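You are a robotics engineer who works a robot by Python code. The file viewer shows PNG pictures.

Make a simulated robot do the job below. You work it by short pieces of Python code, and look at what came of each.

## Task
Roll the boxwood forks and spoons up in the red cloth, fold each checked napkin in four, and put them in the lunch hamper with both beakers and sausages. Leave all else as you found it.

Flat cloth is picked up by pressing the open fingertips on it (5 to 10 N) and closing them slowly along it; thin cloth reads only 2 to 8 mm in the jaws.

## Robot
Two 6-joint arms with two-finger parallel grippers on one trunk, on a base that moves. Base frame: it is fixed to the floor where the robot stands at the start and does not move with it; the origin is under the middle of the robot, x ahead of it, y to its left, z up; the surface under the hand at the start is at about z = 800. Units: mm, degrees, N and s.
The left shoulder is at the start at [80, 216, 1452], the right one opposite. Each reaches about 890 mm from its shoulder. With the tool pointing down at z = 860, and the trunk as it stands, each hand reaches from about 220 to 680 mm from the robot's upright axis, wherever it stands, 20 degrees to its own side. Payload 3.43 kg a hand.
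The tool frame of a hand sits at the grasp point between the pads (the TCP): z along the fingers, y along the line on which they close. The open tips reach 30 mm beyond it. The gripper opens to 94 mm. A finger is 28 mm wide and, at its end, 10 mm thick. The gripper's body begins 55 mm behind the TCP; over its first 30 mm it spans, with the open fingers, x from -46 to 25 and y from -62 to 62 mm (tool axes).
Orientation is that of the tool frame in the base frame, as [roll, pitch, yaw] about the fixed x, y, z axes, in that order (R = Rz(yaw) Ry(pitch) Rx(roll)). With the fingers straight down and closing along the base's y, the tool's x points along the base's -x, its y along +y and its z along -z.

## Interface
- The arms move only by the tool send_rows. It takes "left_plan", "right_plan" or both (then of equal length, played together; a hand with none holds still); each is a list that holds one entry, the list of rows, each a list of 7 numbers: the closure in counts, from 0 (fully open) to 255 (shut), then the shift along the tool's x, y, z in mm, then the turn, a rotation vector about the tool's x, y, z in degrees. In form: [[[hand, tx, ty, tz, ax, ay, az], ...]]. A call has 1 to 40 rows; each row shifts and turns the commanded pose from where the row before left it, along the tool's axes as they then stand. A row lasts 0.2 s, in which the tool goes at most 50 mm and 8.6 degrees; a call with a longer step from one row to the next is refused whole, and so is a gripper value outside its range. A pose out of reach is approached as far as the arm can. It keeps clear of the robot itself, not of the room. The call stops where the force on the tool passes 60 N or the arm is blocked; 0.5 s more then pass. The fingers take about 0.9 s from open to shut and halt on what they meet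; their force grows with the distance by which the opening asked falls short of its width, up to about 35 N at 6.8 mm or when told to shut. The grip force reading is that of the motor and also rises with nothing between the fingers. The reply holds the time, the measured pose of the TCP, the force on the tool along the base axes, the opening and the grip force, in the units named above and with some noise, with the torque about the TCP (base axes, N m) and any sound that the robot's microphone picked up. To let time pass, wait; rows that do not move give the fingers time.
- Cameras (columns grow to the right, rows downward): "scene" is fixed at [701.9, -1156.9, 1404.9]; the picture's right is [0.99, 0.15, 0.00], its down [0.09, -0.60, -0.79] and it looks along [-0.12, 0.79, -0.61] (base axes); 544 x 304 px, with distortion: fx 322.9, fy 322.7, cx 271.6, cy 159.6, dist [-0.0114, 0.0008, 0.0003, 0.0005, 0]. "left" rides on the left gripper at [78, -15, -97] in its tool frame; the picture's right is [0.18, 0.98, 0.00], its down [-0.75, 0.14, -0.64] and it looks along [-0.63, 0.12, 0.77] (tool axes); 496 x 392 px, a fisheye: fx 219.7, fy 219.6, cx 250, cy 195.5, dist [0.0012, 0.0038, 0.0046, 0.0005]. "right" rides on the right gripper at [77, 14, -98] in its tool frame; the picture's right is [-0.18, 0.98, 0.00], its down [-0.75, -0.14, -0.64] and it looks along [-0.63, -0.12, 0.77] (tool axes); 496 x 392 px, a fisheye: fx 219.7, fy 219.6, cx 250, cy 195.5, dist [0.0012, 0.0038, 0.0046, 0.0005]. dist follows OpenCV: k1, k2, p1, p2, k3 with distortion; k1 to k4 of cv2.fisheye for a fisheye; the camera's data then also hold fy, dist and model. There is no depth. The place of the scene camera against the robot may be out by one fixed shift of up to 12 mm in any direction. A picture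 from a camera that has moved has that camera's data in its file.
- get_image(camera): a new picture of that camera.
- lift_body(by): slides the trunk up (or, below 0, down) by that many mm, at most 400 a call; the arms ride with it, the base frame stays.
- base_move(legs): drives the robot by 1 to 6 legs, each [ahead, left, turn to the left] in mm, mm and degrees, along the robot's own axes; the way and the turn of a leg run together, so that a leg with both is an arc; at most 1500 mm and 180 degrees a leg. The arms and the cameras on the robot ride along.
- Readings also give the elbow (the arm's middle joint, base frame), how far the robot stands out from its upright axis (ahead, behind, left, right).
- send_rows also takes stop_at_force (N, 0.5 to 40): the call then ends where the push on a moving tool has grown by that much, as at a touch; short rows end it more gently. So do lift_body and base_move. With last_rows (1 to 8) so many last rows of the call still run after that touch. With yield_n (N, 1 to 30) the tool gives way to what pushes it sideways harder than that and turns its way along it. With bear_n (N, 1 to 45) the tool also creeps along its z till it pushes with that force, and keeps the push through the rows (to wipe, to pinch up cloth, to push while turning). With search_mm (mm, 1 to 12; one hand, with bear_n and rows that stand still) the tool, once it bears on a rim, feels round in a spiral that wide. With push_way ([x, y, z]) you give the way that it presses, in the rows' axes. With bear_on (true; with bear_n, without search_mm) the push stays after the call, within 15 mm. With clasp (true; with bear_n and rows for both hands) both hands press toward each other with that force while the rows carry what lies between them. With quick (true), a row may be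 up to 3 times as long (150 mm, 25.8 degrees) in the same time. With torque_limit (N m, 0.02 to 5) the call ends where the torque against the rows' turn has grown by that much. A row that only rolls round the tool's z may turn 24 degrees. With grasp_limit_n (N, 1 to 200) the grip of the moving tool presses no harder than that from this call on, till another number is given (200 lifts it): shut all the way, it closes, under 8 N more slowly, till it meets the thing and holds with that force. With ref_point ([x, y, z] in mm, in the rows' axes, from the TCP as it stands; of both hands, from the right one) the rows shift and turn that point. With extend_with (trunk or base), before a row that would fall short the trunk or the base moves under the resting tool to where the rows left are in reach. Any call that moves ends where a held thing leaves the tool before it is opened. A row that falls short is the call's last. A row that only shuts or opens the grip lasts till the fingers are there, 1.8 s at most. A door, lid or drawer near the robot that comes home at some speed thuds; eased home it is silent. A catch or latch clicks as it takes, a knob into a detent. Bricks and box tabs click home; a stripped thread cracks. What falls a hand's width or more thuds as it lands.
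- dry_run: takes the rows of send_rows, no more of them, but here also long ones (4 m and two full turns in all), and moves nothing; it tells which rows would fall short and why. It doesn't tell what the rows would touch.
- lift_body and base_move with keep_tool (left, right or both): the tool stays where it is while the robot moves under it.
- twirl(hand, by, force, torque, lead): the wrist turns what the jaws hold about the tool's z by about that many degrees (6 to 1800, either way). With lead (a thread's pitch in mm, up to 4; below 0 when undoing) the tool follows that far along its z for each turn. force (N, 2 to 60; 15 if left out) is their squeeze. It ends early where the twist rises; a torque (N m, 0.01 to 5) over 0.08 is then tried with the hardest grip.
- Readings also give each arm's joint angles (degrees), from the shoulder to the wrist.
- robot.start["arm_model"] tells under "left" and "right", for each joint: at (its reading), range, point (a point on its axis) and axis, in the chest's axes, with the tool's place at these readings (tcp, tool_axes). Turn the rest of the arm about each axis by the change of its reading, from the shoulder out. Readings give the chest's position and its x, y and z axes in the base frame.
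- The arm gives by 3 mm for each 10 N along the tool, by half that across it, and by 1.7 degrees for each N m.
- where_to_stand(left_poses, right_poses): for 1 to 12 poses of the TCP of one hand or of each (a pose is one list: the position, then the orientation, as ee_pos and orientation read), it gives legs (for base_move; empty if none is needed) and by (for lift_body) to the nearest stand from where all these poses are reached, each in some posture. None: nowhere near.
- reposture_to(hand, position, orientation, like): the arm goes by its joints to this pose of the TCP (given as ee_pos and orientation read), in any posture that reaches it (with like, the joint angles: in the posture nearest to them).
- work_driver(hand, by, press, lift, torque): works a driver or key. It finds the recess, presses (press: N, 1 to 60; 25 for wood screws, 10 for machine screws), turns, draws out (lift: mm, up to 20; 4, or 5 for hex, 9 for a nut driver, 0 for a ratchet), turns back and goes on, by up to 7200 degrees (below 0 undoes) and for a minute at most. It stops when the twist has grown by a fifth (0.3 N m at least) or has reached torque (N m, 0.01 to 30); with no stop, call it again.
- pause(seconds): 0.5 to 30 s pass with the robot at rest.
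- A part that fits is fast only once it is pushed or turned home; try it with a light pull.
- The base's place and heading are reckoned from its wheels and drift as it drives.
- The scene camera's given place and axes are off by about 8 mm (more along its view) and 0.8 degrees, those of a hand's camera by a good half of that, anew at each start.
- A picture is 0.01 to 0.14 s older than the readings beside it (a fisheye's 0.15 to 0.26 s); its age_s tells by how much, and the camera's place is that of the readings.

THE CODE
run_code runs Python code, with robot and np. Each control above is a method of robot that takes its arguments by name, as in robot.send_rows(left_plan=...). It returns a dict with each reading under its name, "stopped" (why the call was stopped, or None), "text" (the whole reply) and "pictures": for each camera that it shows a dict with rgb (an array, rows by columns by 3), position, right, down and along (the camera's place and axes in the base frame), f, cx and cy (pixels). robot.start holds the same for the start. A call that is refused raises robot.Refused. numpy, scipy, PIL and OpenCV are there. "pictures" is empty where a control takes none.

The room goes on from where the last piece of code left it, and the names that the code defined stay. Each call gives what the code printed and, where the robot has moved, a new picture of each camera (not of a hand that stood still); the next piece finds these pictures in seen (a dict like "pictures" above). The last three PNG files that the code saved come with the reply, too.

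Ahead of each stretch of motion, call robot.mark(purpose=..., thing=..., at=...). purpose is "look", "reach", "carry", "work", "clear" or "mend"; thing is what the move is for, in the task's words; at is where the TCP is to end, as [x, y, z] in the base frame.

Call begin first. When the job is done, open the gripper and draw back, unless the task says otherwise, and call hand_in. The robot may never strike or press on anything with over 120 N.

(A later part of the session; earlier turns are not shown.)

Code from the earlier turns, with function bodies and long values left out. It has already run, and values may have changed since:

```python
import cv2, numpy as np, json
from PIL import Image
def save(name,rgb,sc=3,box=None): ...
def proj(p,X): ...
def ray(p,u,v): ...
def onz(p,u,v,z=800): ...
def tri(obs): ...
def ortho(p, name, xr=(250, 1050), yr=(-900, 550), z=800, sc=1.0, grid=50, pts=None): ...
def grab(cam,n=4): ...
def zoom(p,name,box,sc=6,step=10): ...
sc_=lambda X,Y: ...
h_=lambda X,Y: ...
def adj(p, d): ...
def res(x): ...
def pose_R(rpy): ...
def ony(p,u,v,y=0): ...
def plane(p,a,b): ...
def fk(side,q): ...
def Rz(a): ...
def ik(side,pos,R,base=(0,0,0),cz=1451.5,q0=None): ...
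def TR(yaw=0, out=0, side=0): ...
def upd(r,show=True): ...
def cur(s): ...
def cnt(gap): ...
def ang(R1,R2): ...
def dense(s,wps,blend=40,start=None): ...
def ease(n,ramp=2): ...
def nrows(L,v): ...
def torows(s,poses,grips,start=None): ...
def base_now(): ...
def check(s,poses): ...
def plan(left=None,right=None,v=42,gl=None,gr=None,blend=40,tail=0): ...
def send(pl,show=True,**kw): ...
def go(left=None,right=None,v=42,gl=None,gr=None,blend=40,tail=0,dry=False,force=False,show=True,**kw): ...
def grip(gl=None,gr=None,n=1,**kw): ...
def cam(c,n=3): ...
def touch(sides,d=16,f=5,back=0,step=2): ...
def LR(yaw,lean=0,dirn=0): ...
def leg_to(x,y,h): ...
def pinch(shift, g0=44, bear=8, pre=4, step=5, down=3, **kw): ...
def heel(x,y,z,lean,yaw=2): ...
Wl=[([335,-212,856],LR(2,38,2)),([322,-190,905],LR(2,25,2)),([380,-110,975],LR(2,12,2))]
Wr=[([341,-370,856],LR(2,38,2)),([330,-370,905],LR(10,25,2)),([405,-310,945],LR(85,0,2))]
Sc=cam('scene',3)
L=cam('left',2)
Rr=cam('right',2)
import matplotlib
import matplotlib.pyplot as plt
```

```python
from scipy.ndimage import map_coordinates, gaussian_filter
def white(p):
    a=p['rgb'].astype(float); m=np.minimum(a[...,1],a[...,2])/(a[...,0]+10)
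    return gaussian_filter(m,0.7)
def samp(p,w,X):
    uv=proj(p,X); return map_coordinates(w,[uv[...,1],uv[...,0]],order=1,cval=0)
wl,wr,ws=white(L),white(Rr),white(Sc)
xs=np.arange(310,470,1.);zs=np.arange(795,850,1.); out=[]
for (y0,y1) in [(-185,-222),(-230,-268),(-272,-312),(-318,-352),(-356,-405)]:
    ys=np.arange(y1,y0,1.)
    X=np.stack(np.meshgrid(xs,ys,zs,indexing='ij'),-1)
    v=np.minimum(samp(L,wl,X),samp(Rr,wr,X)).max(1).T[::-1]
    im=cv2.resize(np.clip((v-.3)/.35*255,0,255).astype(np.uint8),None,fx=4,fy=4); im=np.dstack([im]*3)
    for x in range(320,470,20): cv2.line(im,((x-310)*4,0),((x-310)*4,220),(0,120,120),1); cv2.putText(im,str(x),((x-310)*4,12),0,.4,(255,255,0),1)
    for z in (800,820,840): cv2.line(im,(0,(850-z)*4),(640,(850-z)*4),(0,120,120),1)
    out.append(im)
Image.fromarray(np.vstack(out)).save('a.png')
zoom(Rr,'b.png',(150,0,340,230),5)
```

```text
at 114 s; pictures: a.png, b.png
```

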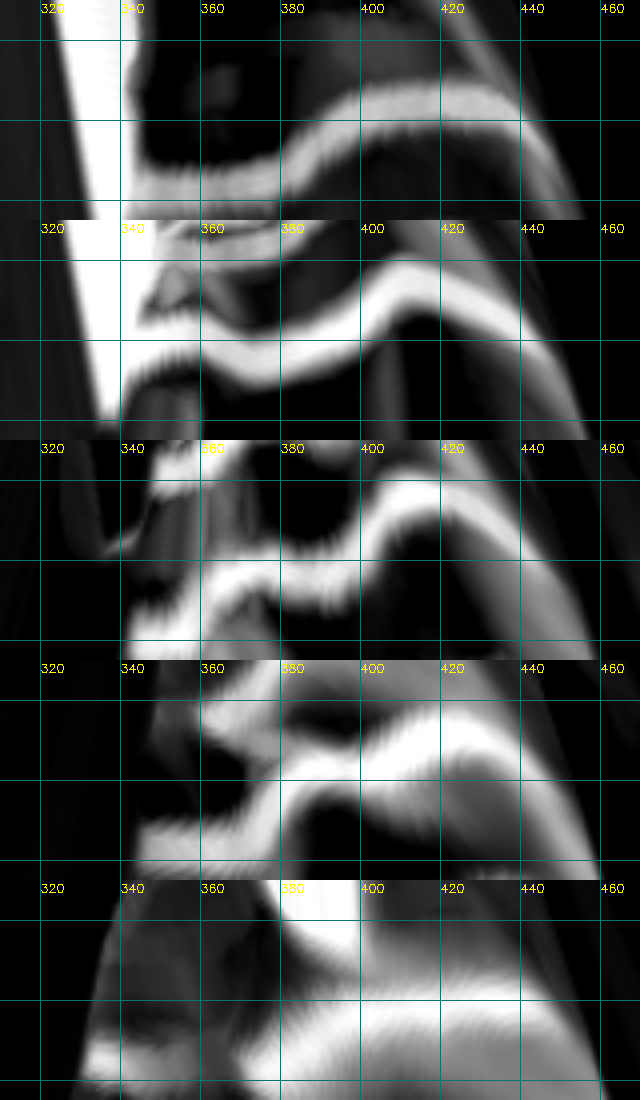

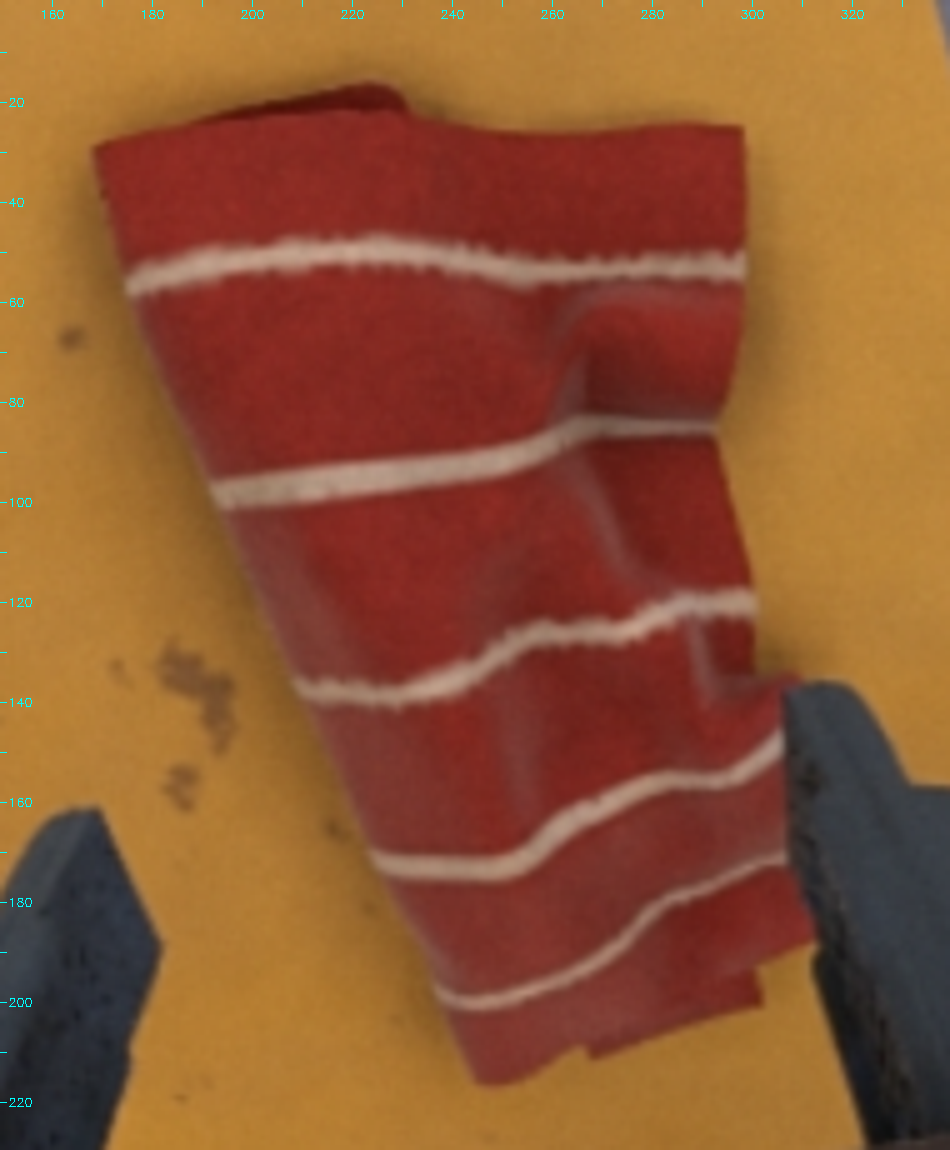

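```python
robot.mark(purpose='reach',thing='red cloth roll',at=[418,-293,834])
go(right=[([418,-293,890],TR(92)),([418,-293,843],TR(92))],gr=cnt(80),v=25,show=False)
r=touch(['right'],d=10,f=5,step=2.5)
Rr=cam('right',2); zoom(Rr,'a.png',(100,0,400,260),4)
```

```text
t 116.9 stopped None
  left [380.1, -109.9, 975.4] [-179.9, 11.9, -178.2] F [-0.4, -1.1, -0.2] gap 52.5 0.0
  right [418.8, -292.6, 833.8] [-179.8, 0.0, -88.2] F [-1.4, -2.3, 1.0] gap 80.0 0.1
  > right joints allow a turn about the tool's z of: [220.0, -120.0]
at 117 s; pictures: scene, right, a.png
```

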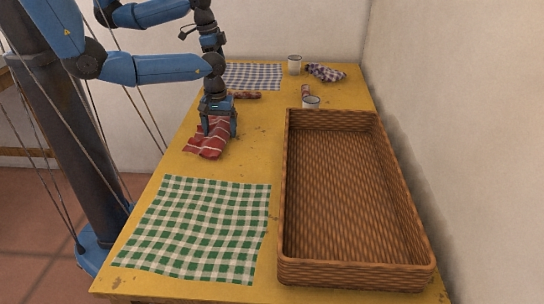

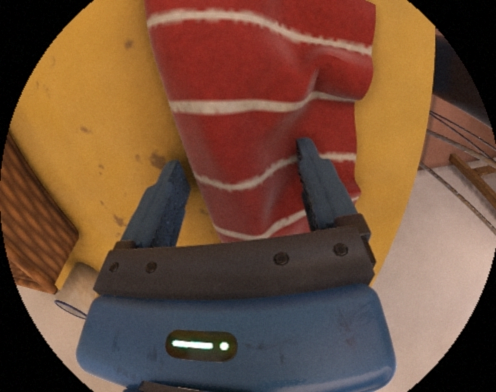

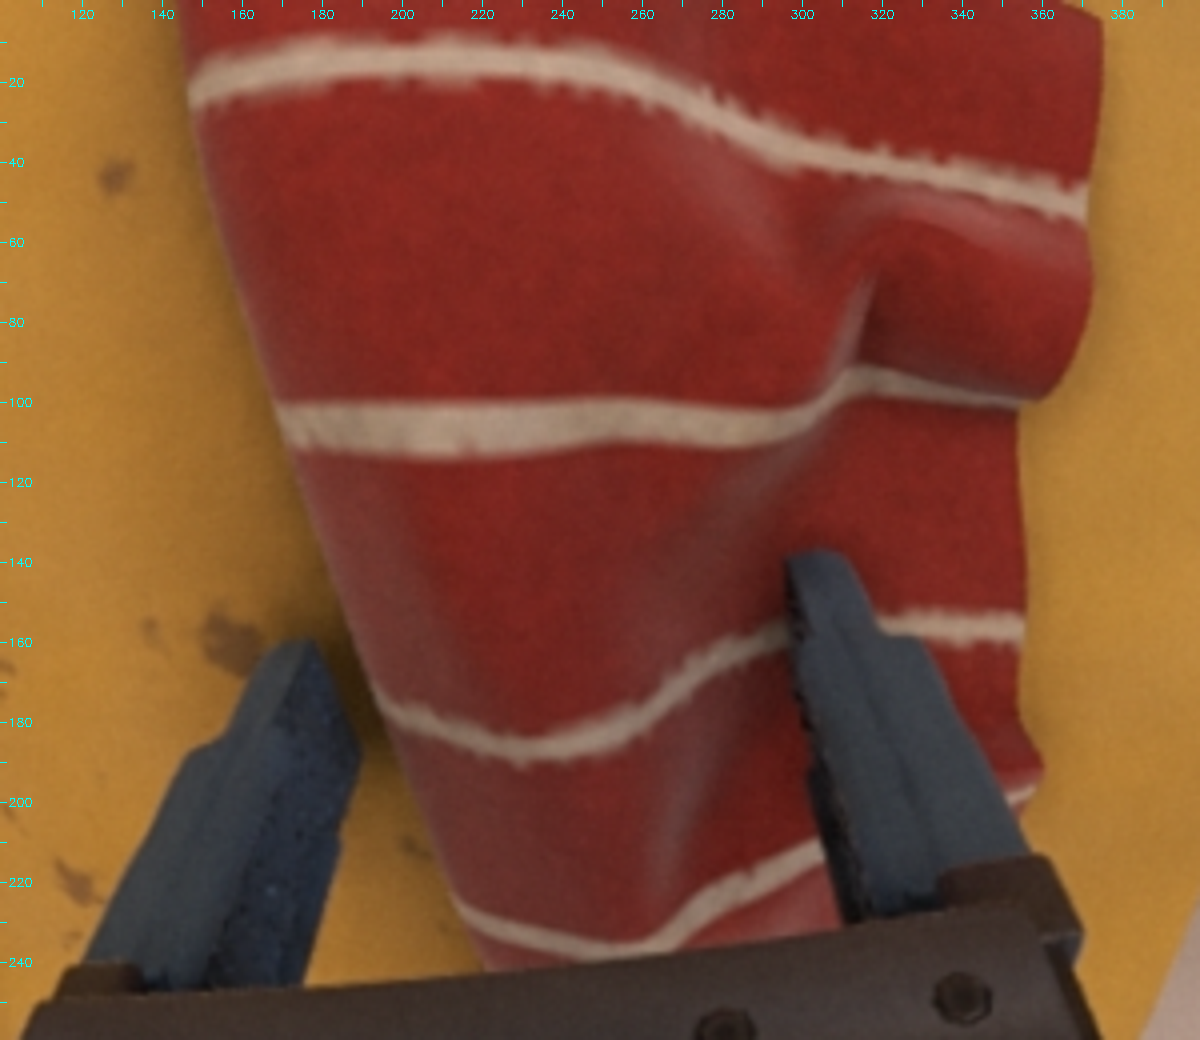

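```python
robot.mark(purpose='work',thing='red cloth roll',at=[418,-293,833])
rows=[[cnt(g),0,0,0,0,0,0] for g in (72,64,56,48,40)]+[[255,0,0,0,0,0,0]]
r=send({'right_plan':[rows]},grasp_limit_n=14)
Rr=cam('right',2); zoom(Rr,'a.png',(100,0,400,260),4)
Sc=cam('scene',3); zoom(Sc,'b.png',(160,80,290,180),9)
L=cam('left',2); zoom(L,'c.png',(20,0,260,160),5)
```

```text
t 125.1 stopped None
  left [380.1, -109.9, 975.5] [-179.9, 11.9, -178.2] F [-0.5, -1.1, -0.3] gap 52.5 0.1
  right [418.5, -292.9, 833.8] [-179.9, 0.0, -88.2] F [1.2, -2.9, 0.4] gap 32.3 13.1
  > right joints allow a turn about the tool's z of: [220.0, -120.0]
at 127 s; pictures: scene, right, a.png, b.png, c.png
```

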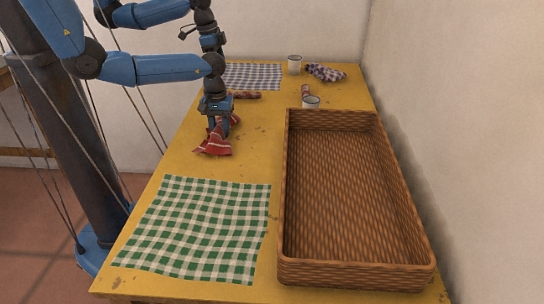

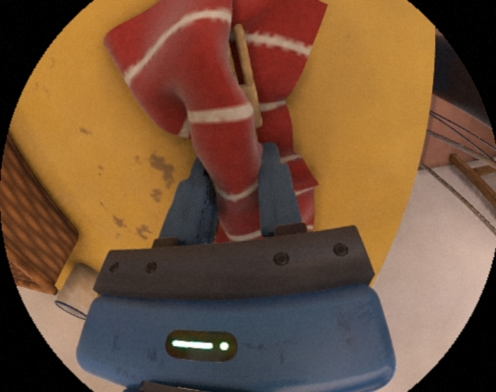

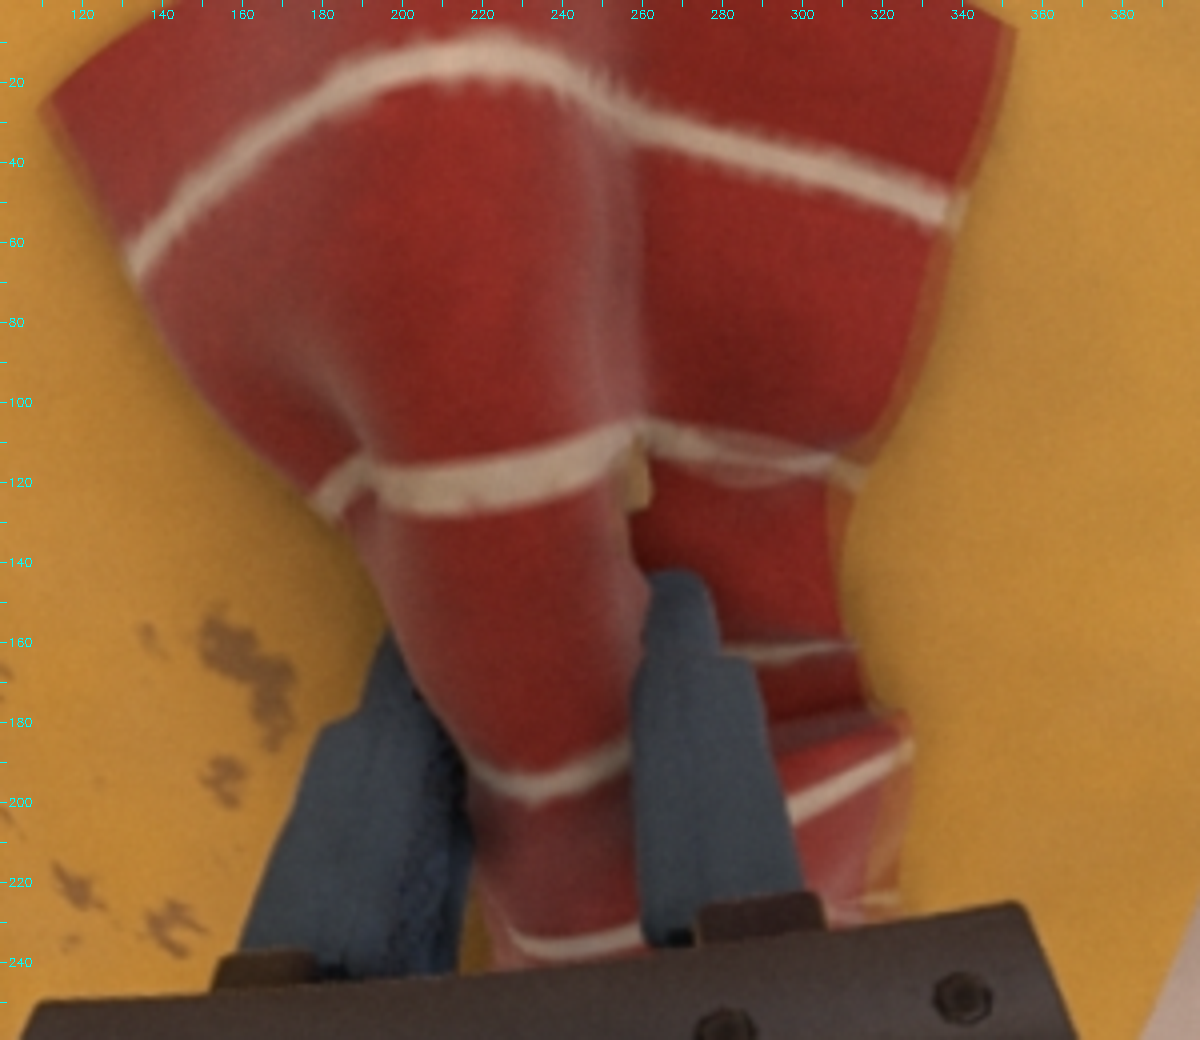

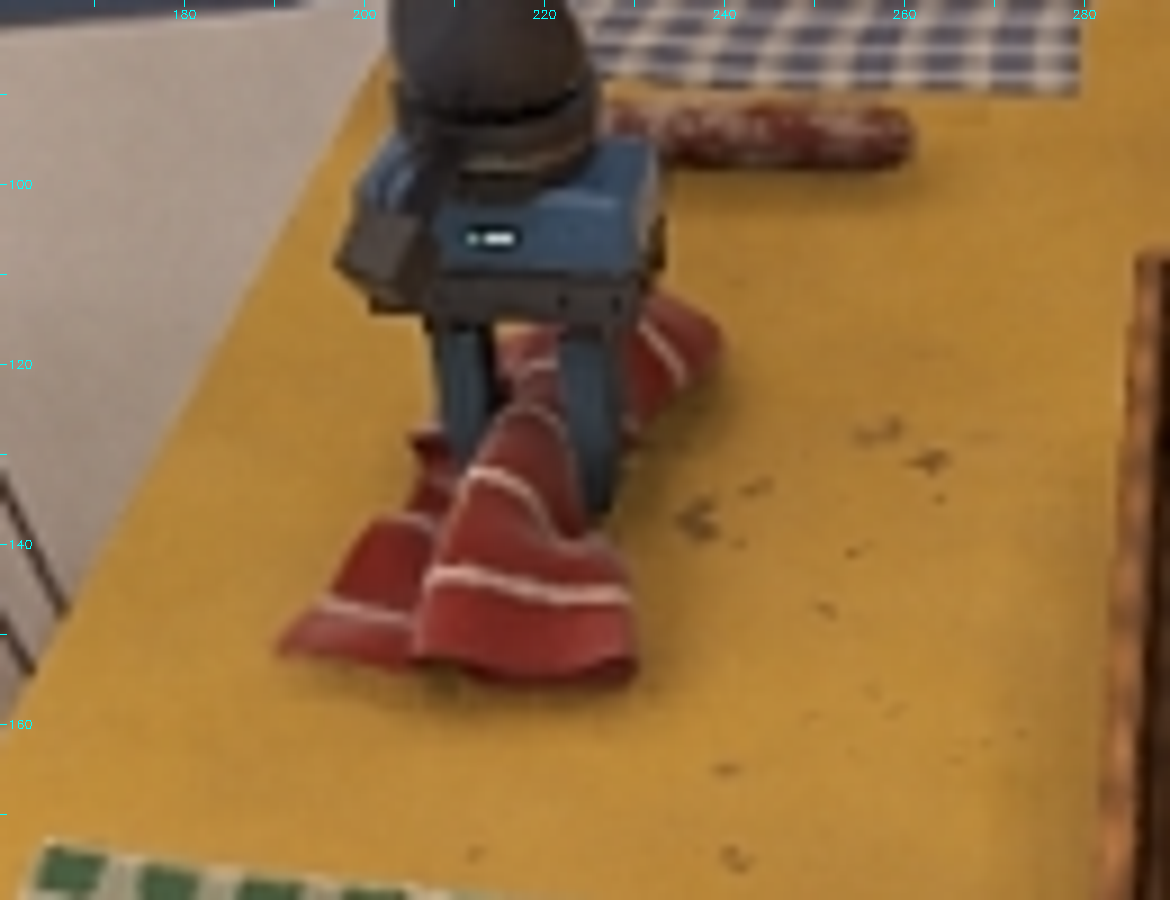

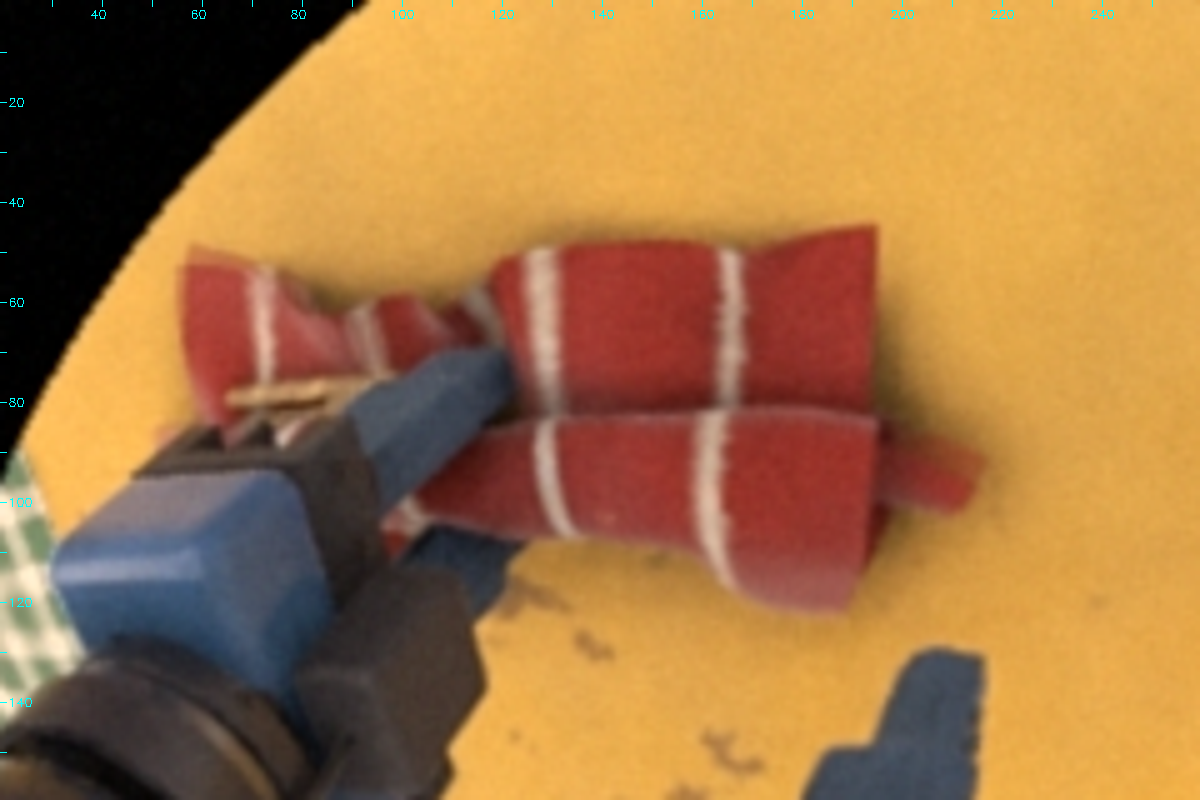

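```python
Rr=cam('right',1); zoom(Rr,'a.png',(100,0,400,260),4)
Sc=cam('scene',1); zoom(Sc,'b.png',(160,80,290,180),9)
L=cam('left',1); zoom(L,'c.png',(20,0,260,160),5)
```

```text
at 131 s; pictures: a.png, b.png, c.png
```

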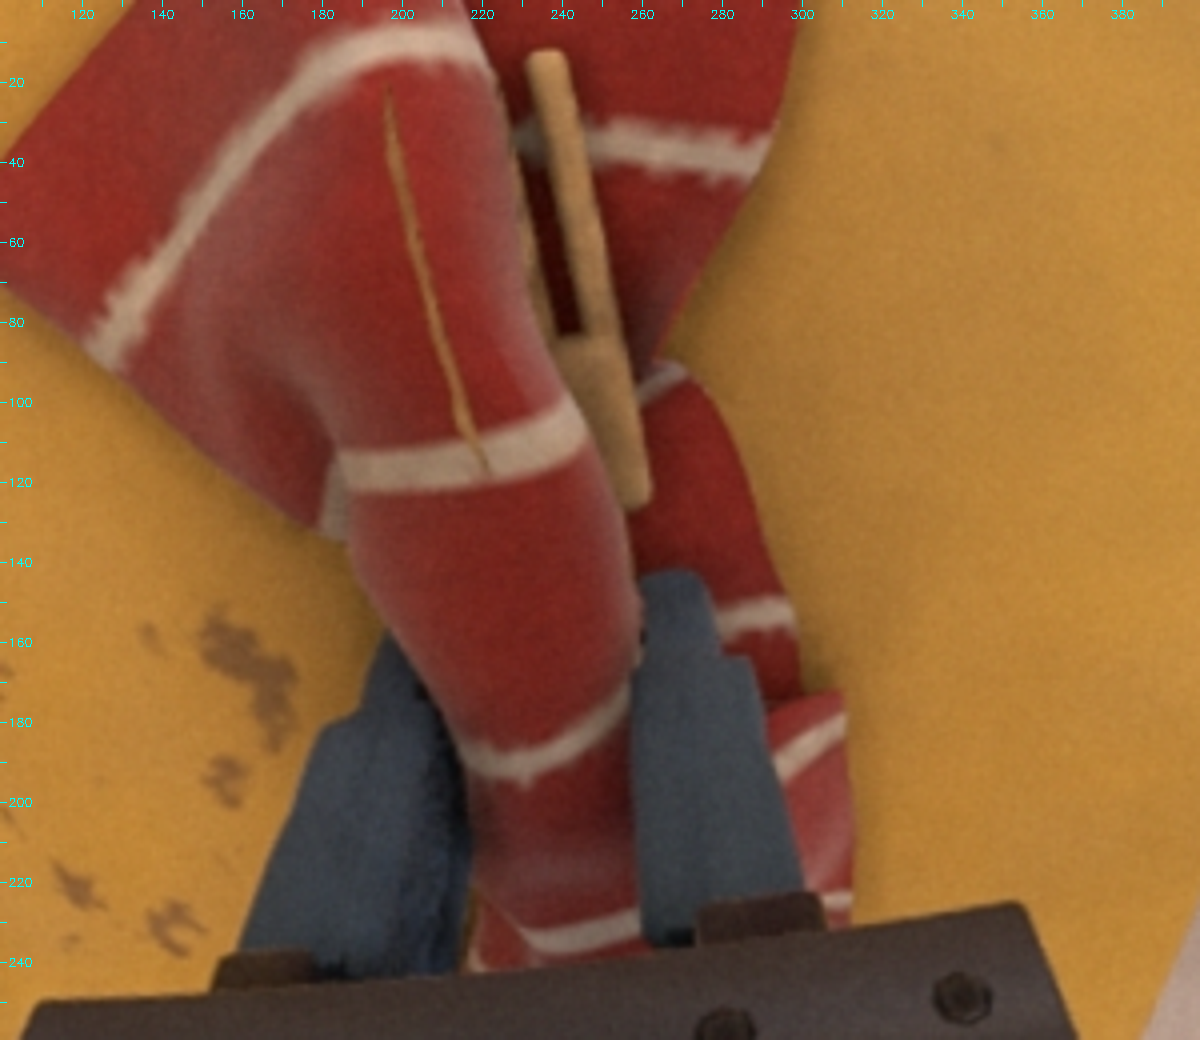

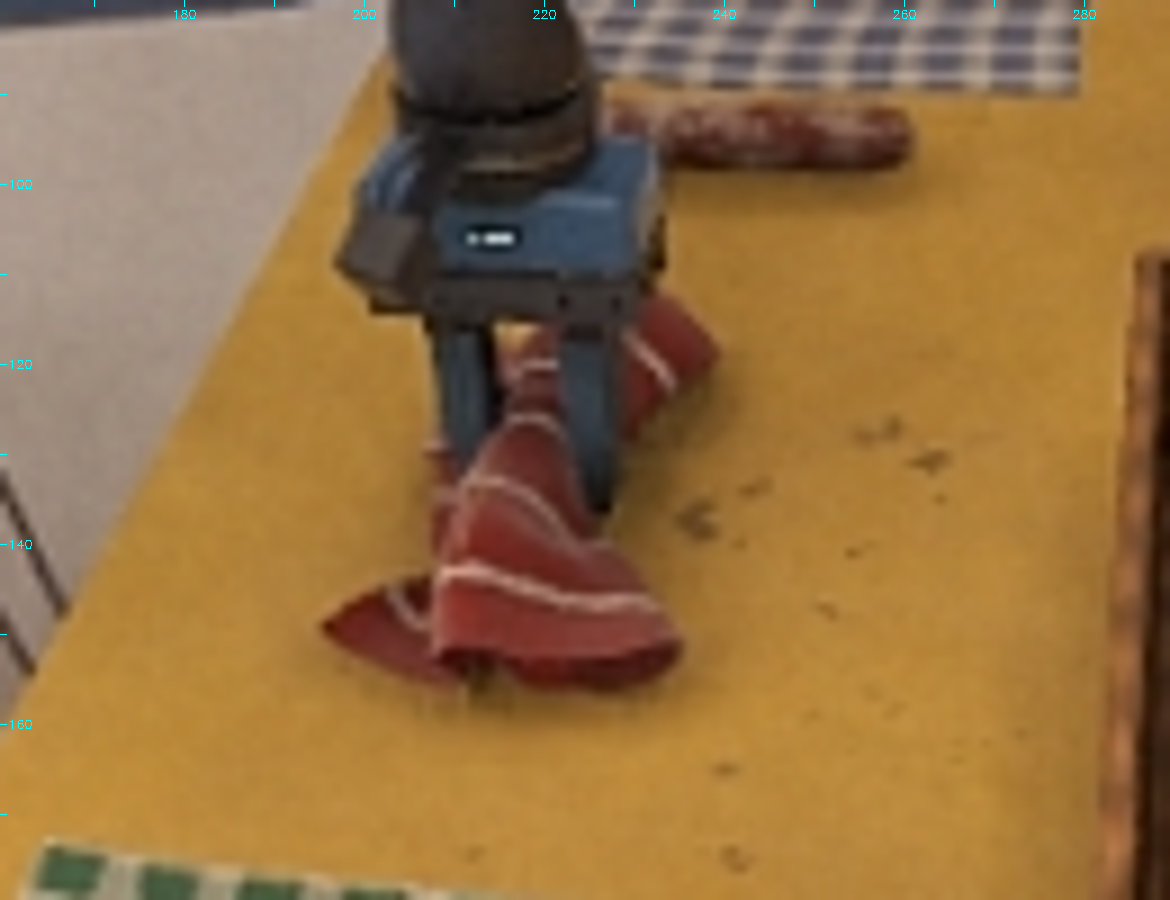

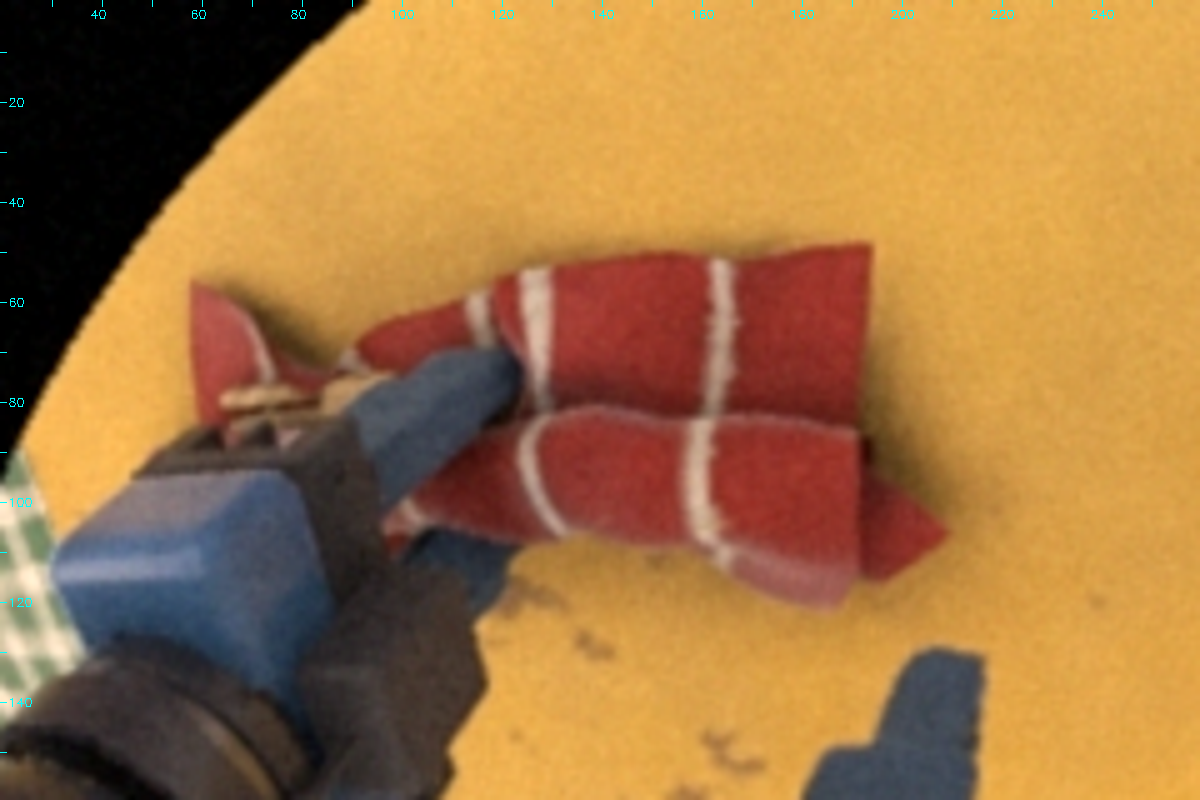

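```python
robot.mark(purpose='mend',thing='red cloth roll',at=[418,-293,834])
r=grip(gr=cnt(56),n=1)
Rr=cam('right',1); zoom(Rr,'a.png',(100,0,400,260),4)
Sc=cam('scene',1); zoom(Sc,'b.png',(160,80,290,180),9)
L=cam('left',1); zoom(L,'c.png',(20,0,260,160),5)
```

```text
t 132.1 stopped None
  left [380.1, -109.9, 975.4] [-179.9, 11.9, -178.2] F [-0.6, -1.1, -0.3] gap 52.5 0.0
  right [418.5, -293.0, 833.3] [-179.7, 0.0, -88.2] F [-1.4, -2.0, 0.8] gap 56.6 0.1
  > right joints allow a turn about the tool's z of: [220.0, -120.0]
at 133 s; pictures: scene, right, a.png, b.png, c.png
```

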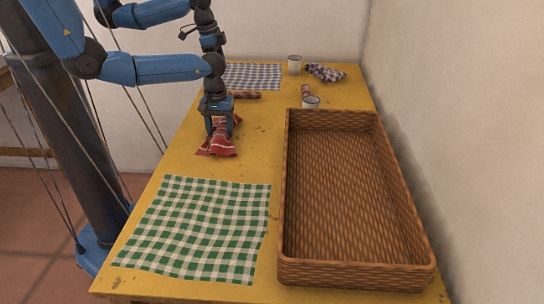

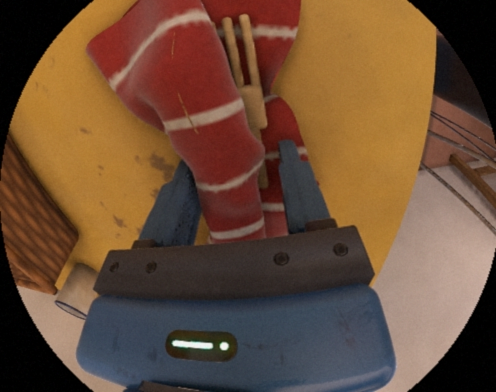

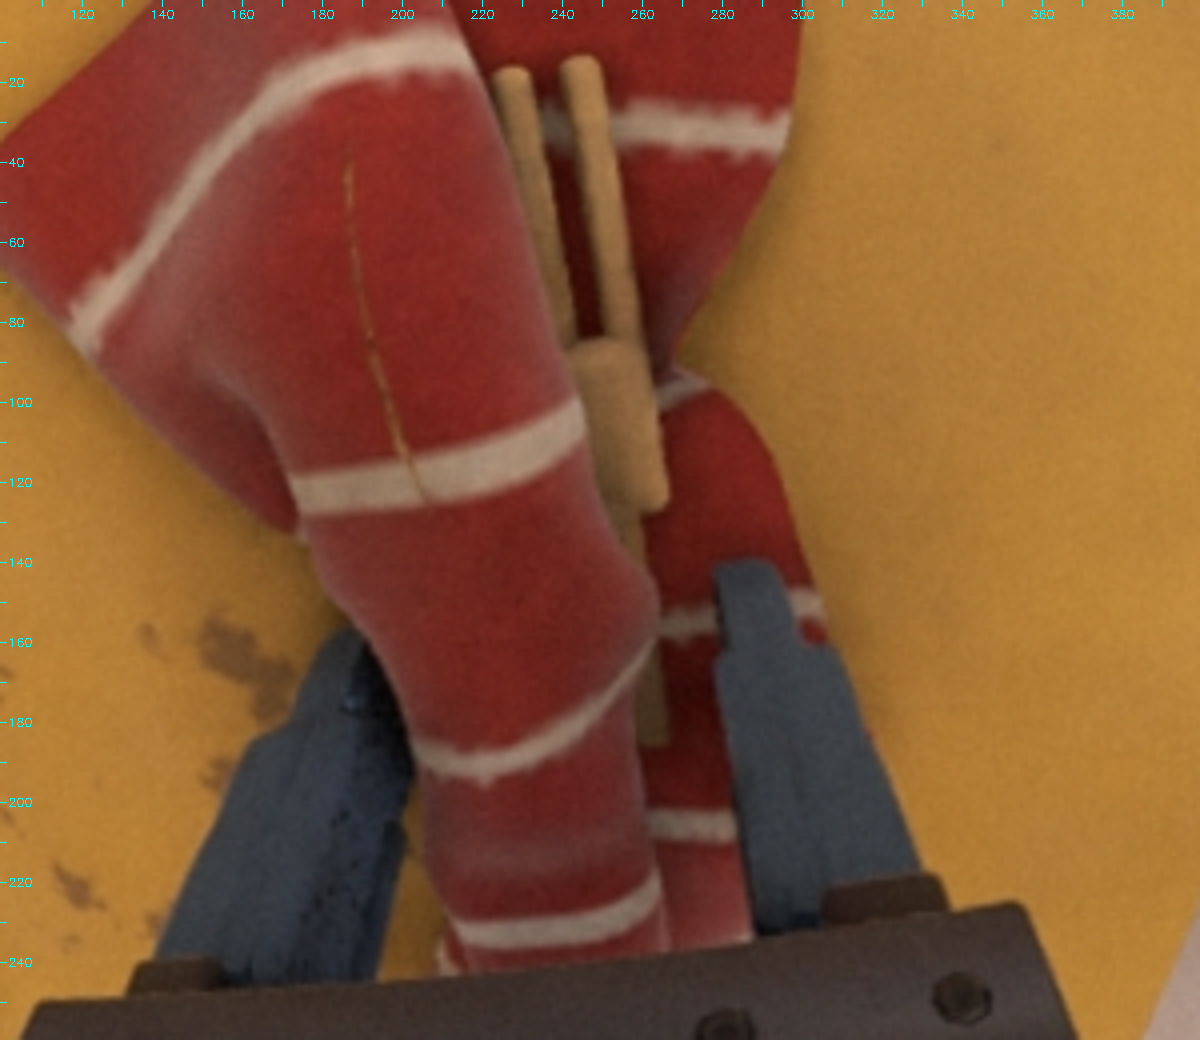

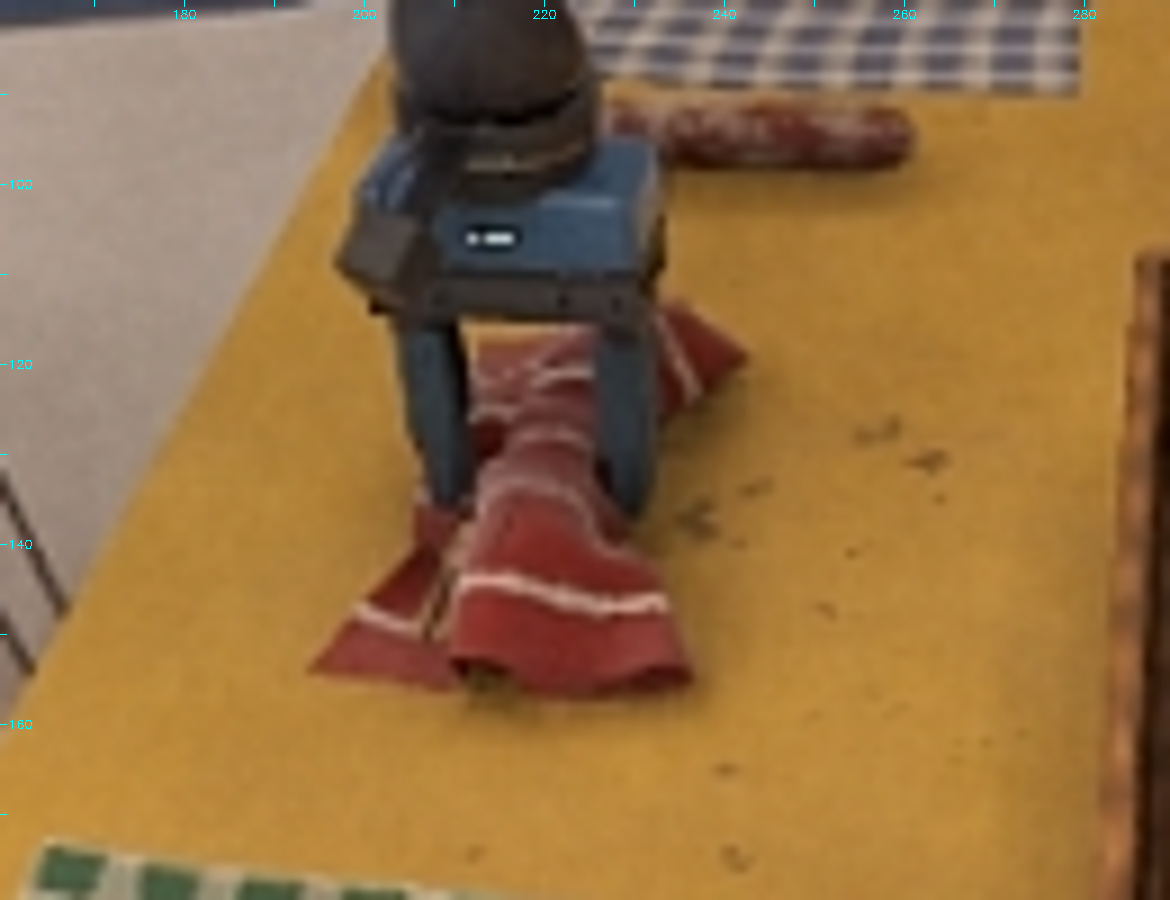

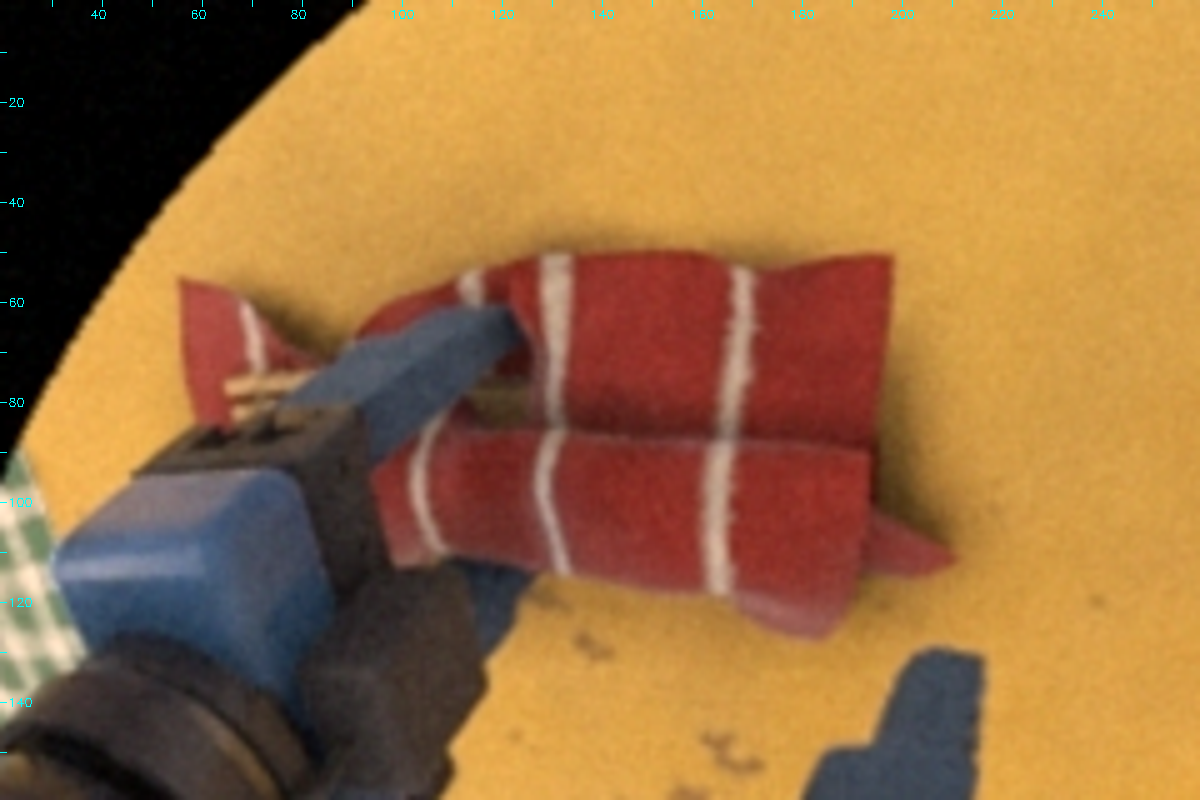

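```python
Rr=cam('right',3);L=cam('left',4);Sc=cam('scene',4)
for a,b in [((245,14),(65,77)),((227,17),(66,82)),((263,185),(125,79))]:
    X,e=tri([(Rr,*a),(L,*b)]); print(X.round(0),e,proj(Sc,X).round(1))
zoom(Sc,'a.png',(185,110,250,165),16)
zoom(L,'b.png',(45,45,150,115),10)
ortho(Rr,'c.png',xr=(330,510),yr=(-450,-200),z=812,sc=4,grid=25)
```

```text
[ 400. -388.  806.] [array([ 0.8, -0.5]), array([0.2, 0.3])] [205.8 149.4]
[ 409. -389.  806.] [array([ 1.9, -1.2]), array([0.4, 0.6])] [208.6 149.7]
[ 404. -278.  810.] [array([ 1.7, -1. ]), array([0.2, 1. ])] [216.6 129.3]
at 133 s; pictures: a.png, b.png, c.png
```

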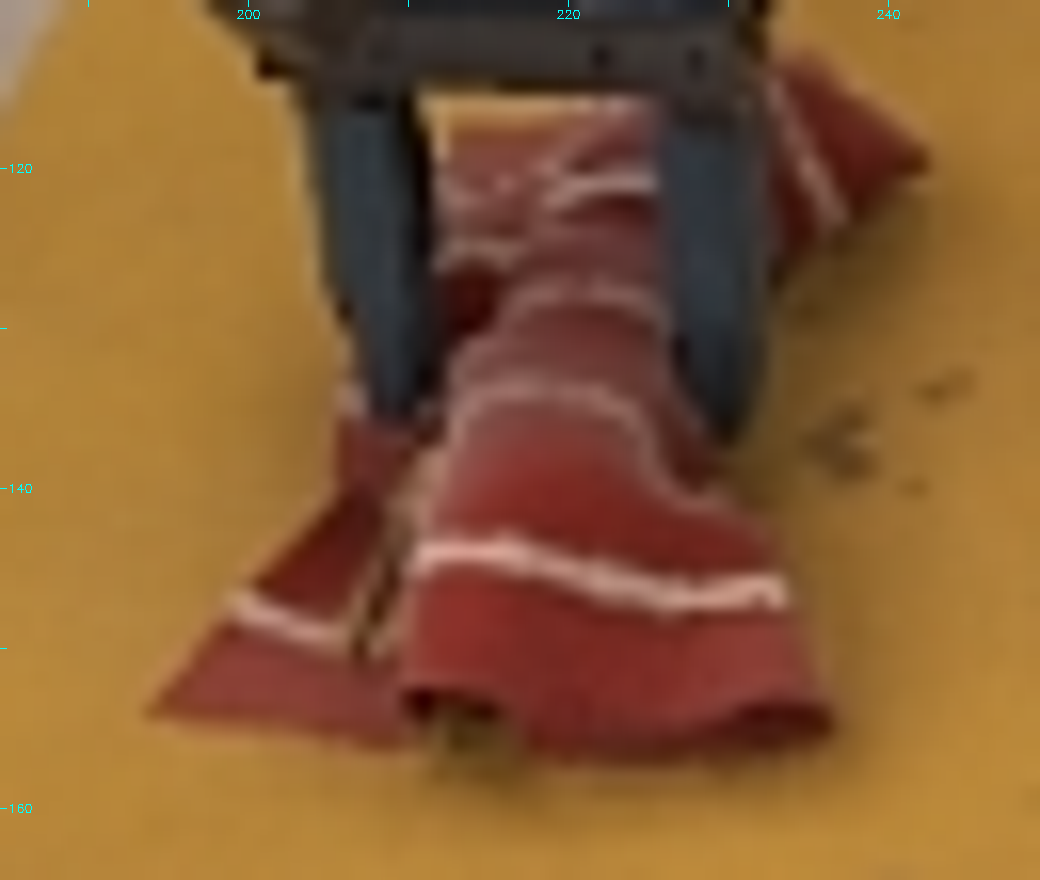

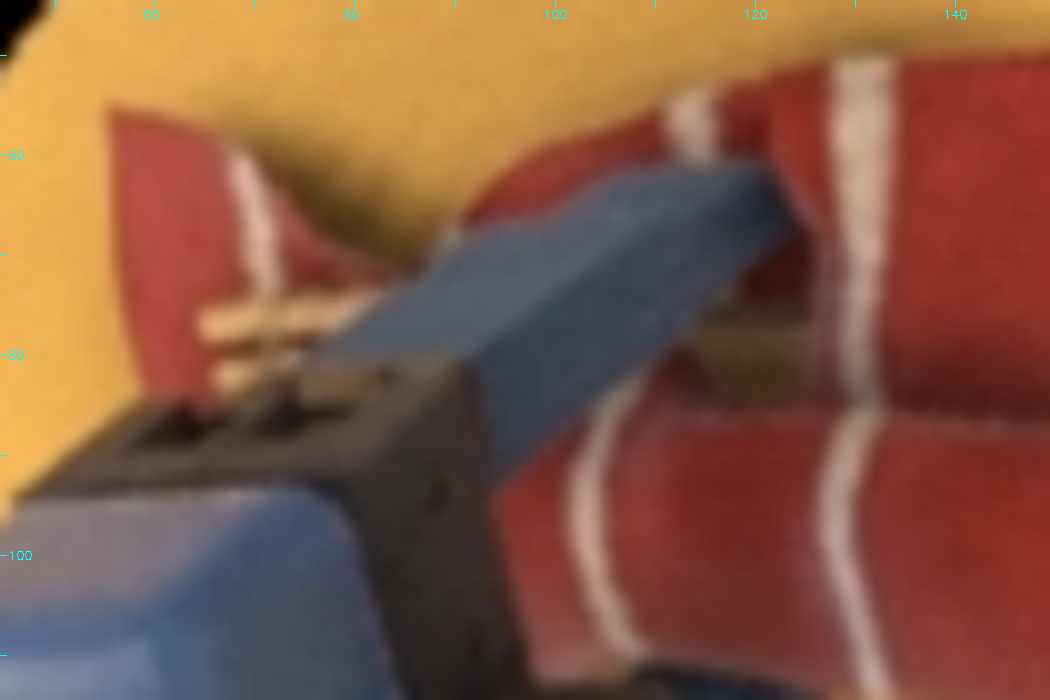

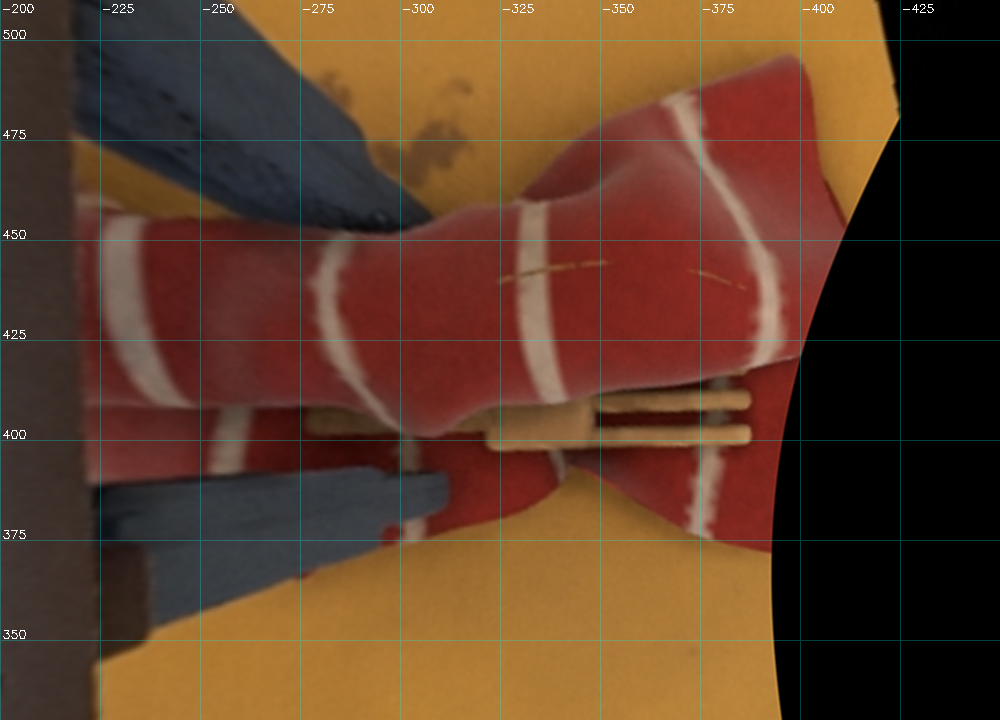

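```python
robot.mark(purpose='mend',thing='boxwood fork',at=[444,-335,846])
Rh=LR(91,13,1)
print(Rh)
# near pad's tip edge: tool y sign toward -x
sy=np.sign(Rh[0,1])*-1
def nearpad(x,y,z,R=Rh,g=94): return (np.array([x,y,z])-R@np.array([0,sy*g/2,30.]),R)
print(nearpad(402,-295,807))
p,R=cur('right')
go(right=[nearpad(392,-293,811),nearpad(402,-295,807)],gr=lambda u:cnt(56+38*min(1,u*1.15)),v=9,tail=1)
Rr=cam('right',1); zoom(Rr,'a.png',(150,0,450,260),4)
L=cam('left',1); zoom(L,'c.png',(20,0,260,160),5)
```

```text
[[ 1.74524064e-02 -9.74221664e-01  2.24916793e-01]
 [-9.99847695e-01 -1.70051024e-02  3.92593723e-03]
 [-3.82086282e-17 -2.24951054e-01 -9.74370065e-01]]
(array([ 441.04091439, -294.3185383 ,  846.8038015 ]), array([[ 1.74524064e-02, -9.74221664e-01,  2.24916793e-01],
       [-9.99847695e-01, -1.70051024e-02,  3.92593723e-03],
       [-3.82086282e-17, -2.24951054e-01, -9.74370065e-01]]))
t 135.3 stopped None
  left [380.1, -109.9, 975.5] [-179.9, 11.9, -178.2] F [-0.3, -1.2, -0.3] gap 52.5 0.1
  right [441.2, -294.3, 846.6] [-167.1, -0.1, -89.1] F [-1.2, -1.3, 2.8] gap 92.2 0.4
  > right joints allow a turn about the tool's z of: [220.0, -120.0]
at 136 s; pictures: scene, right, a.png, c.png
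```

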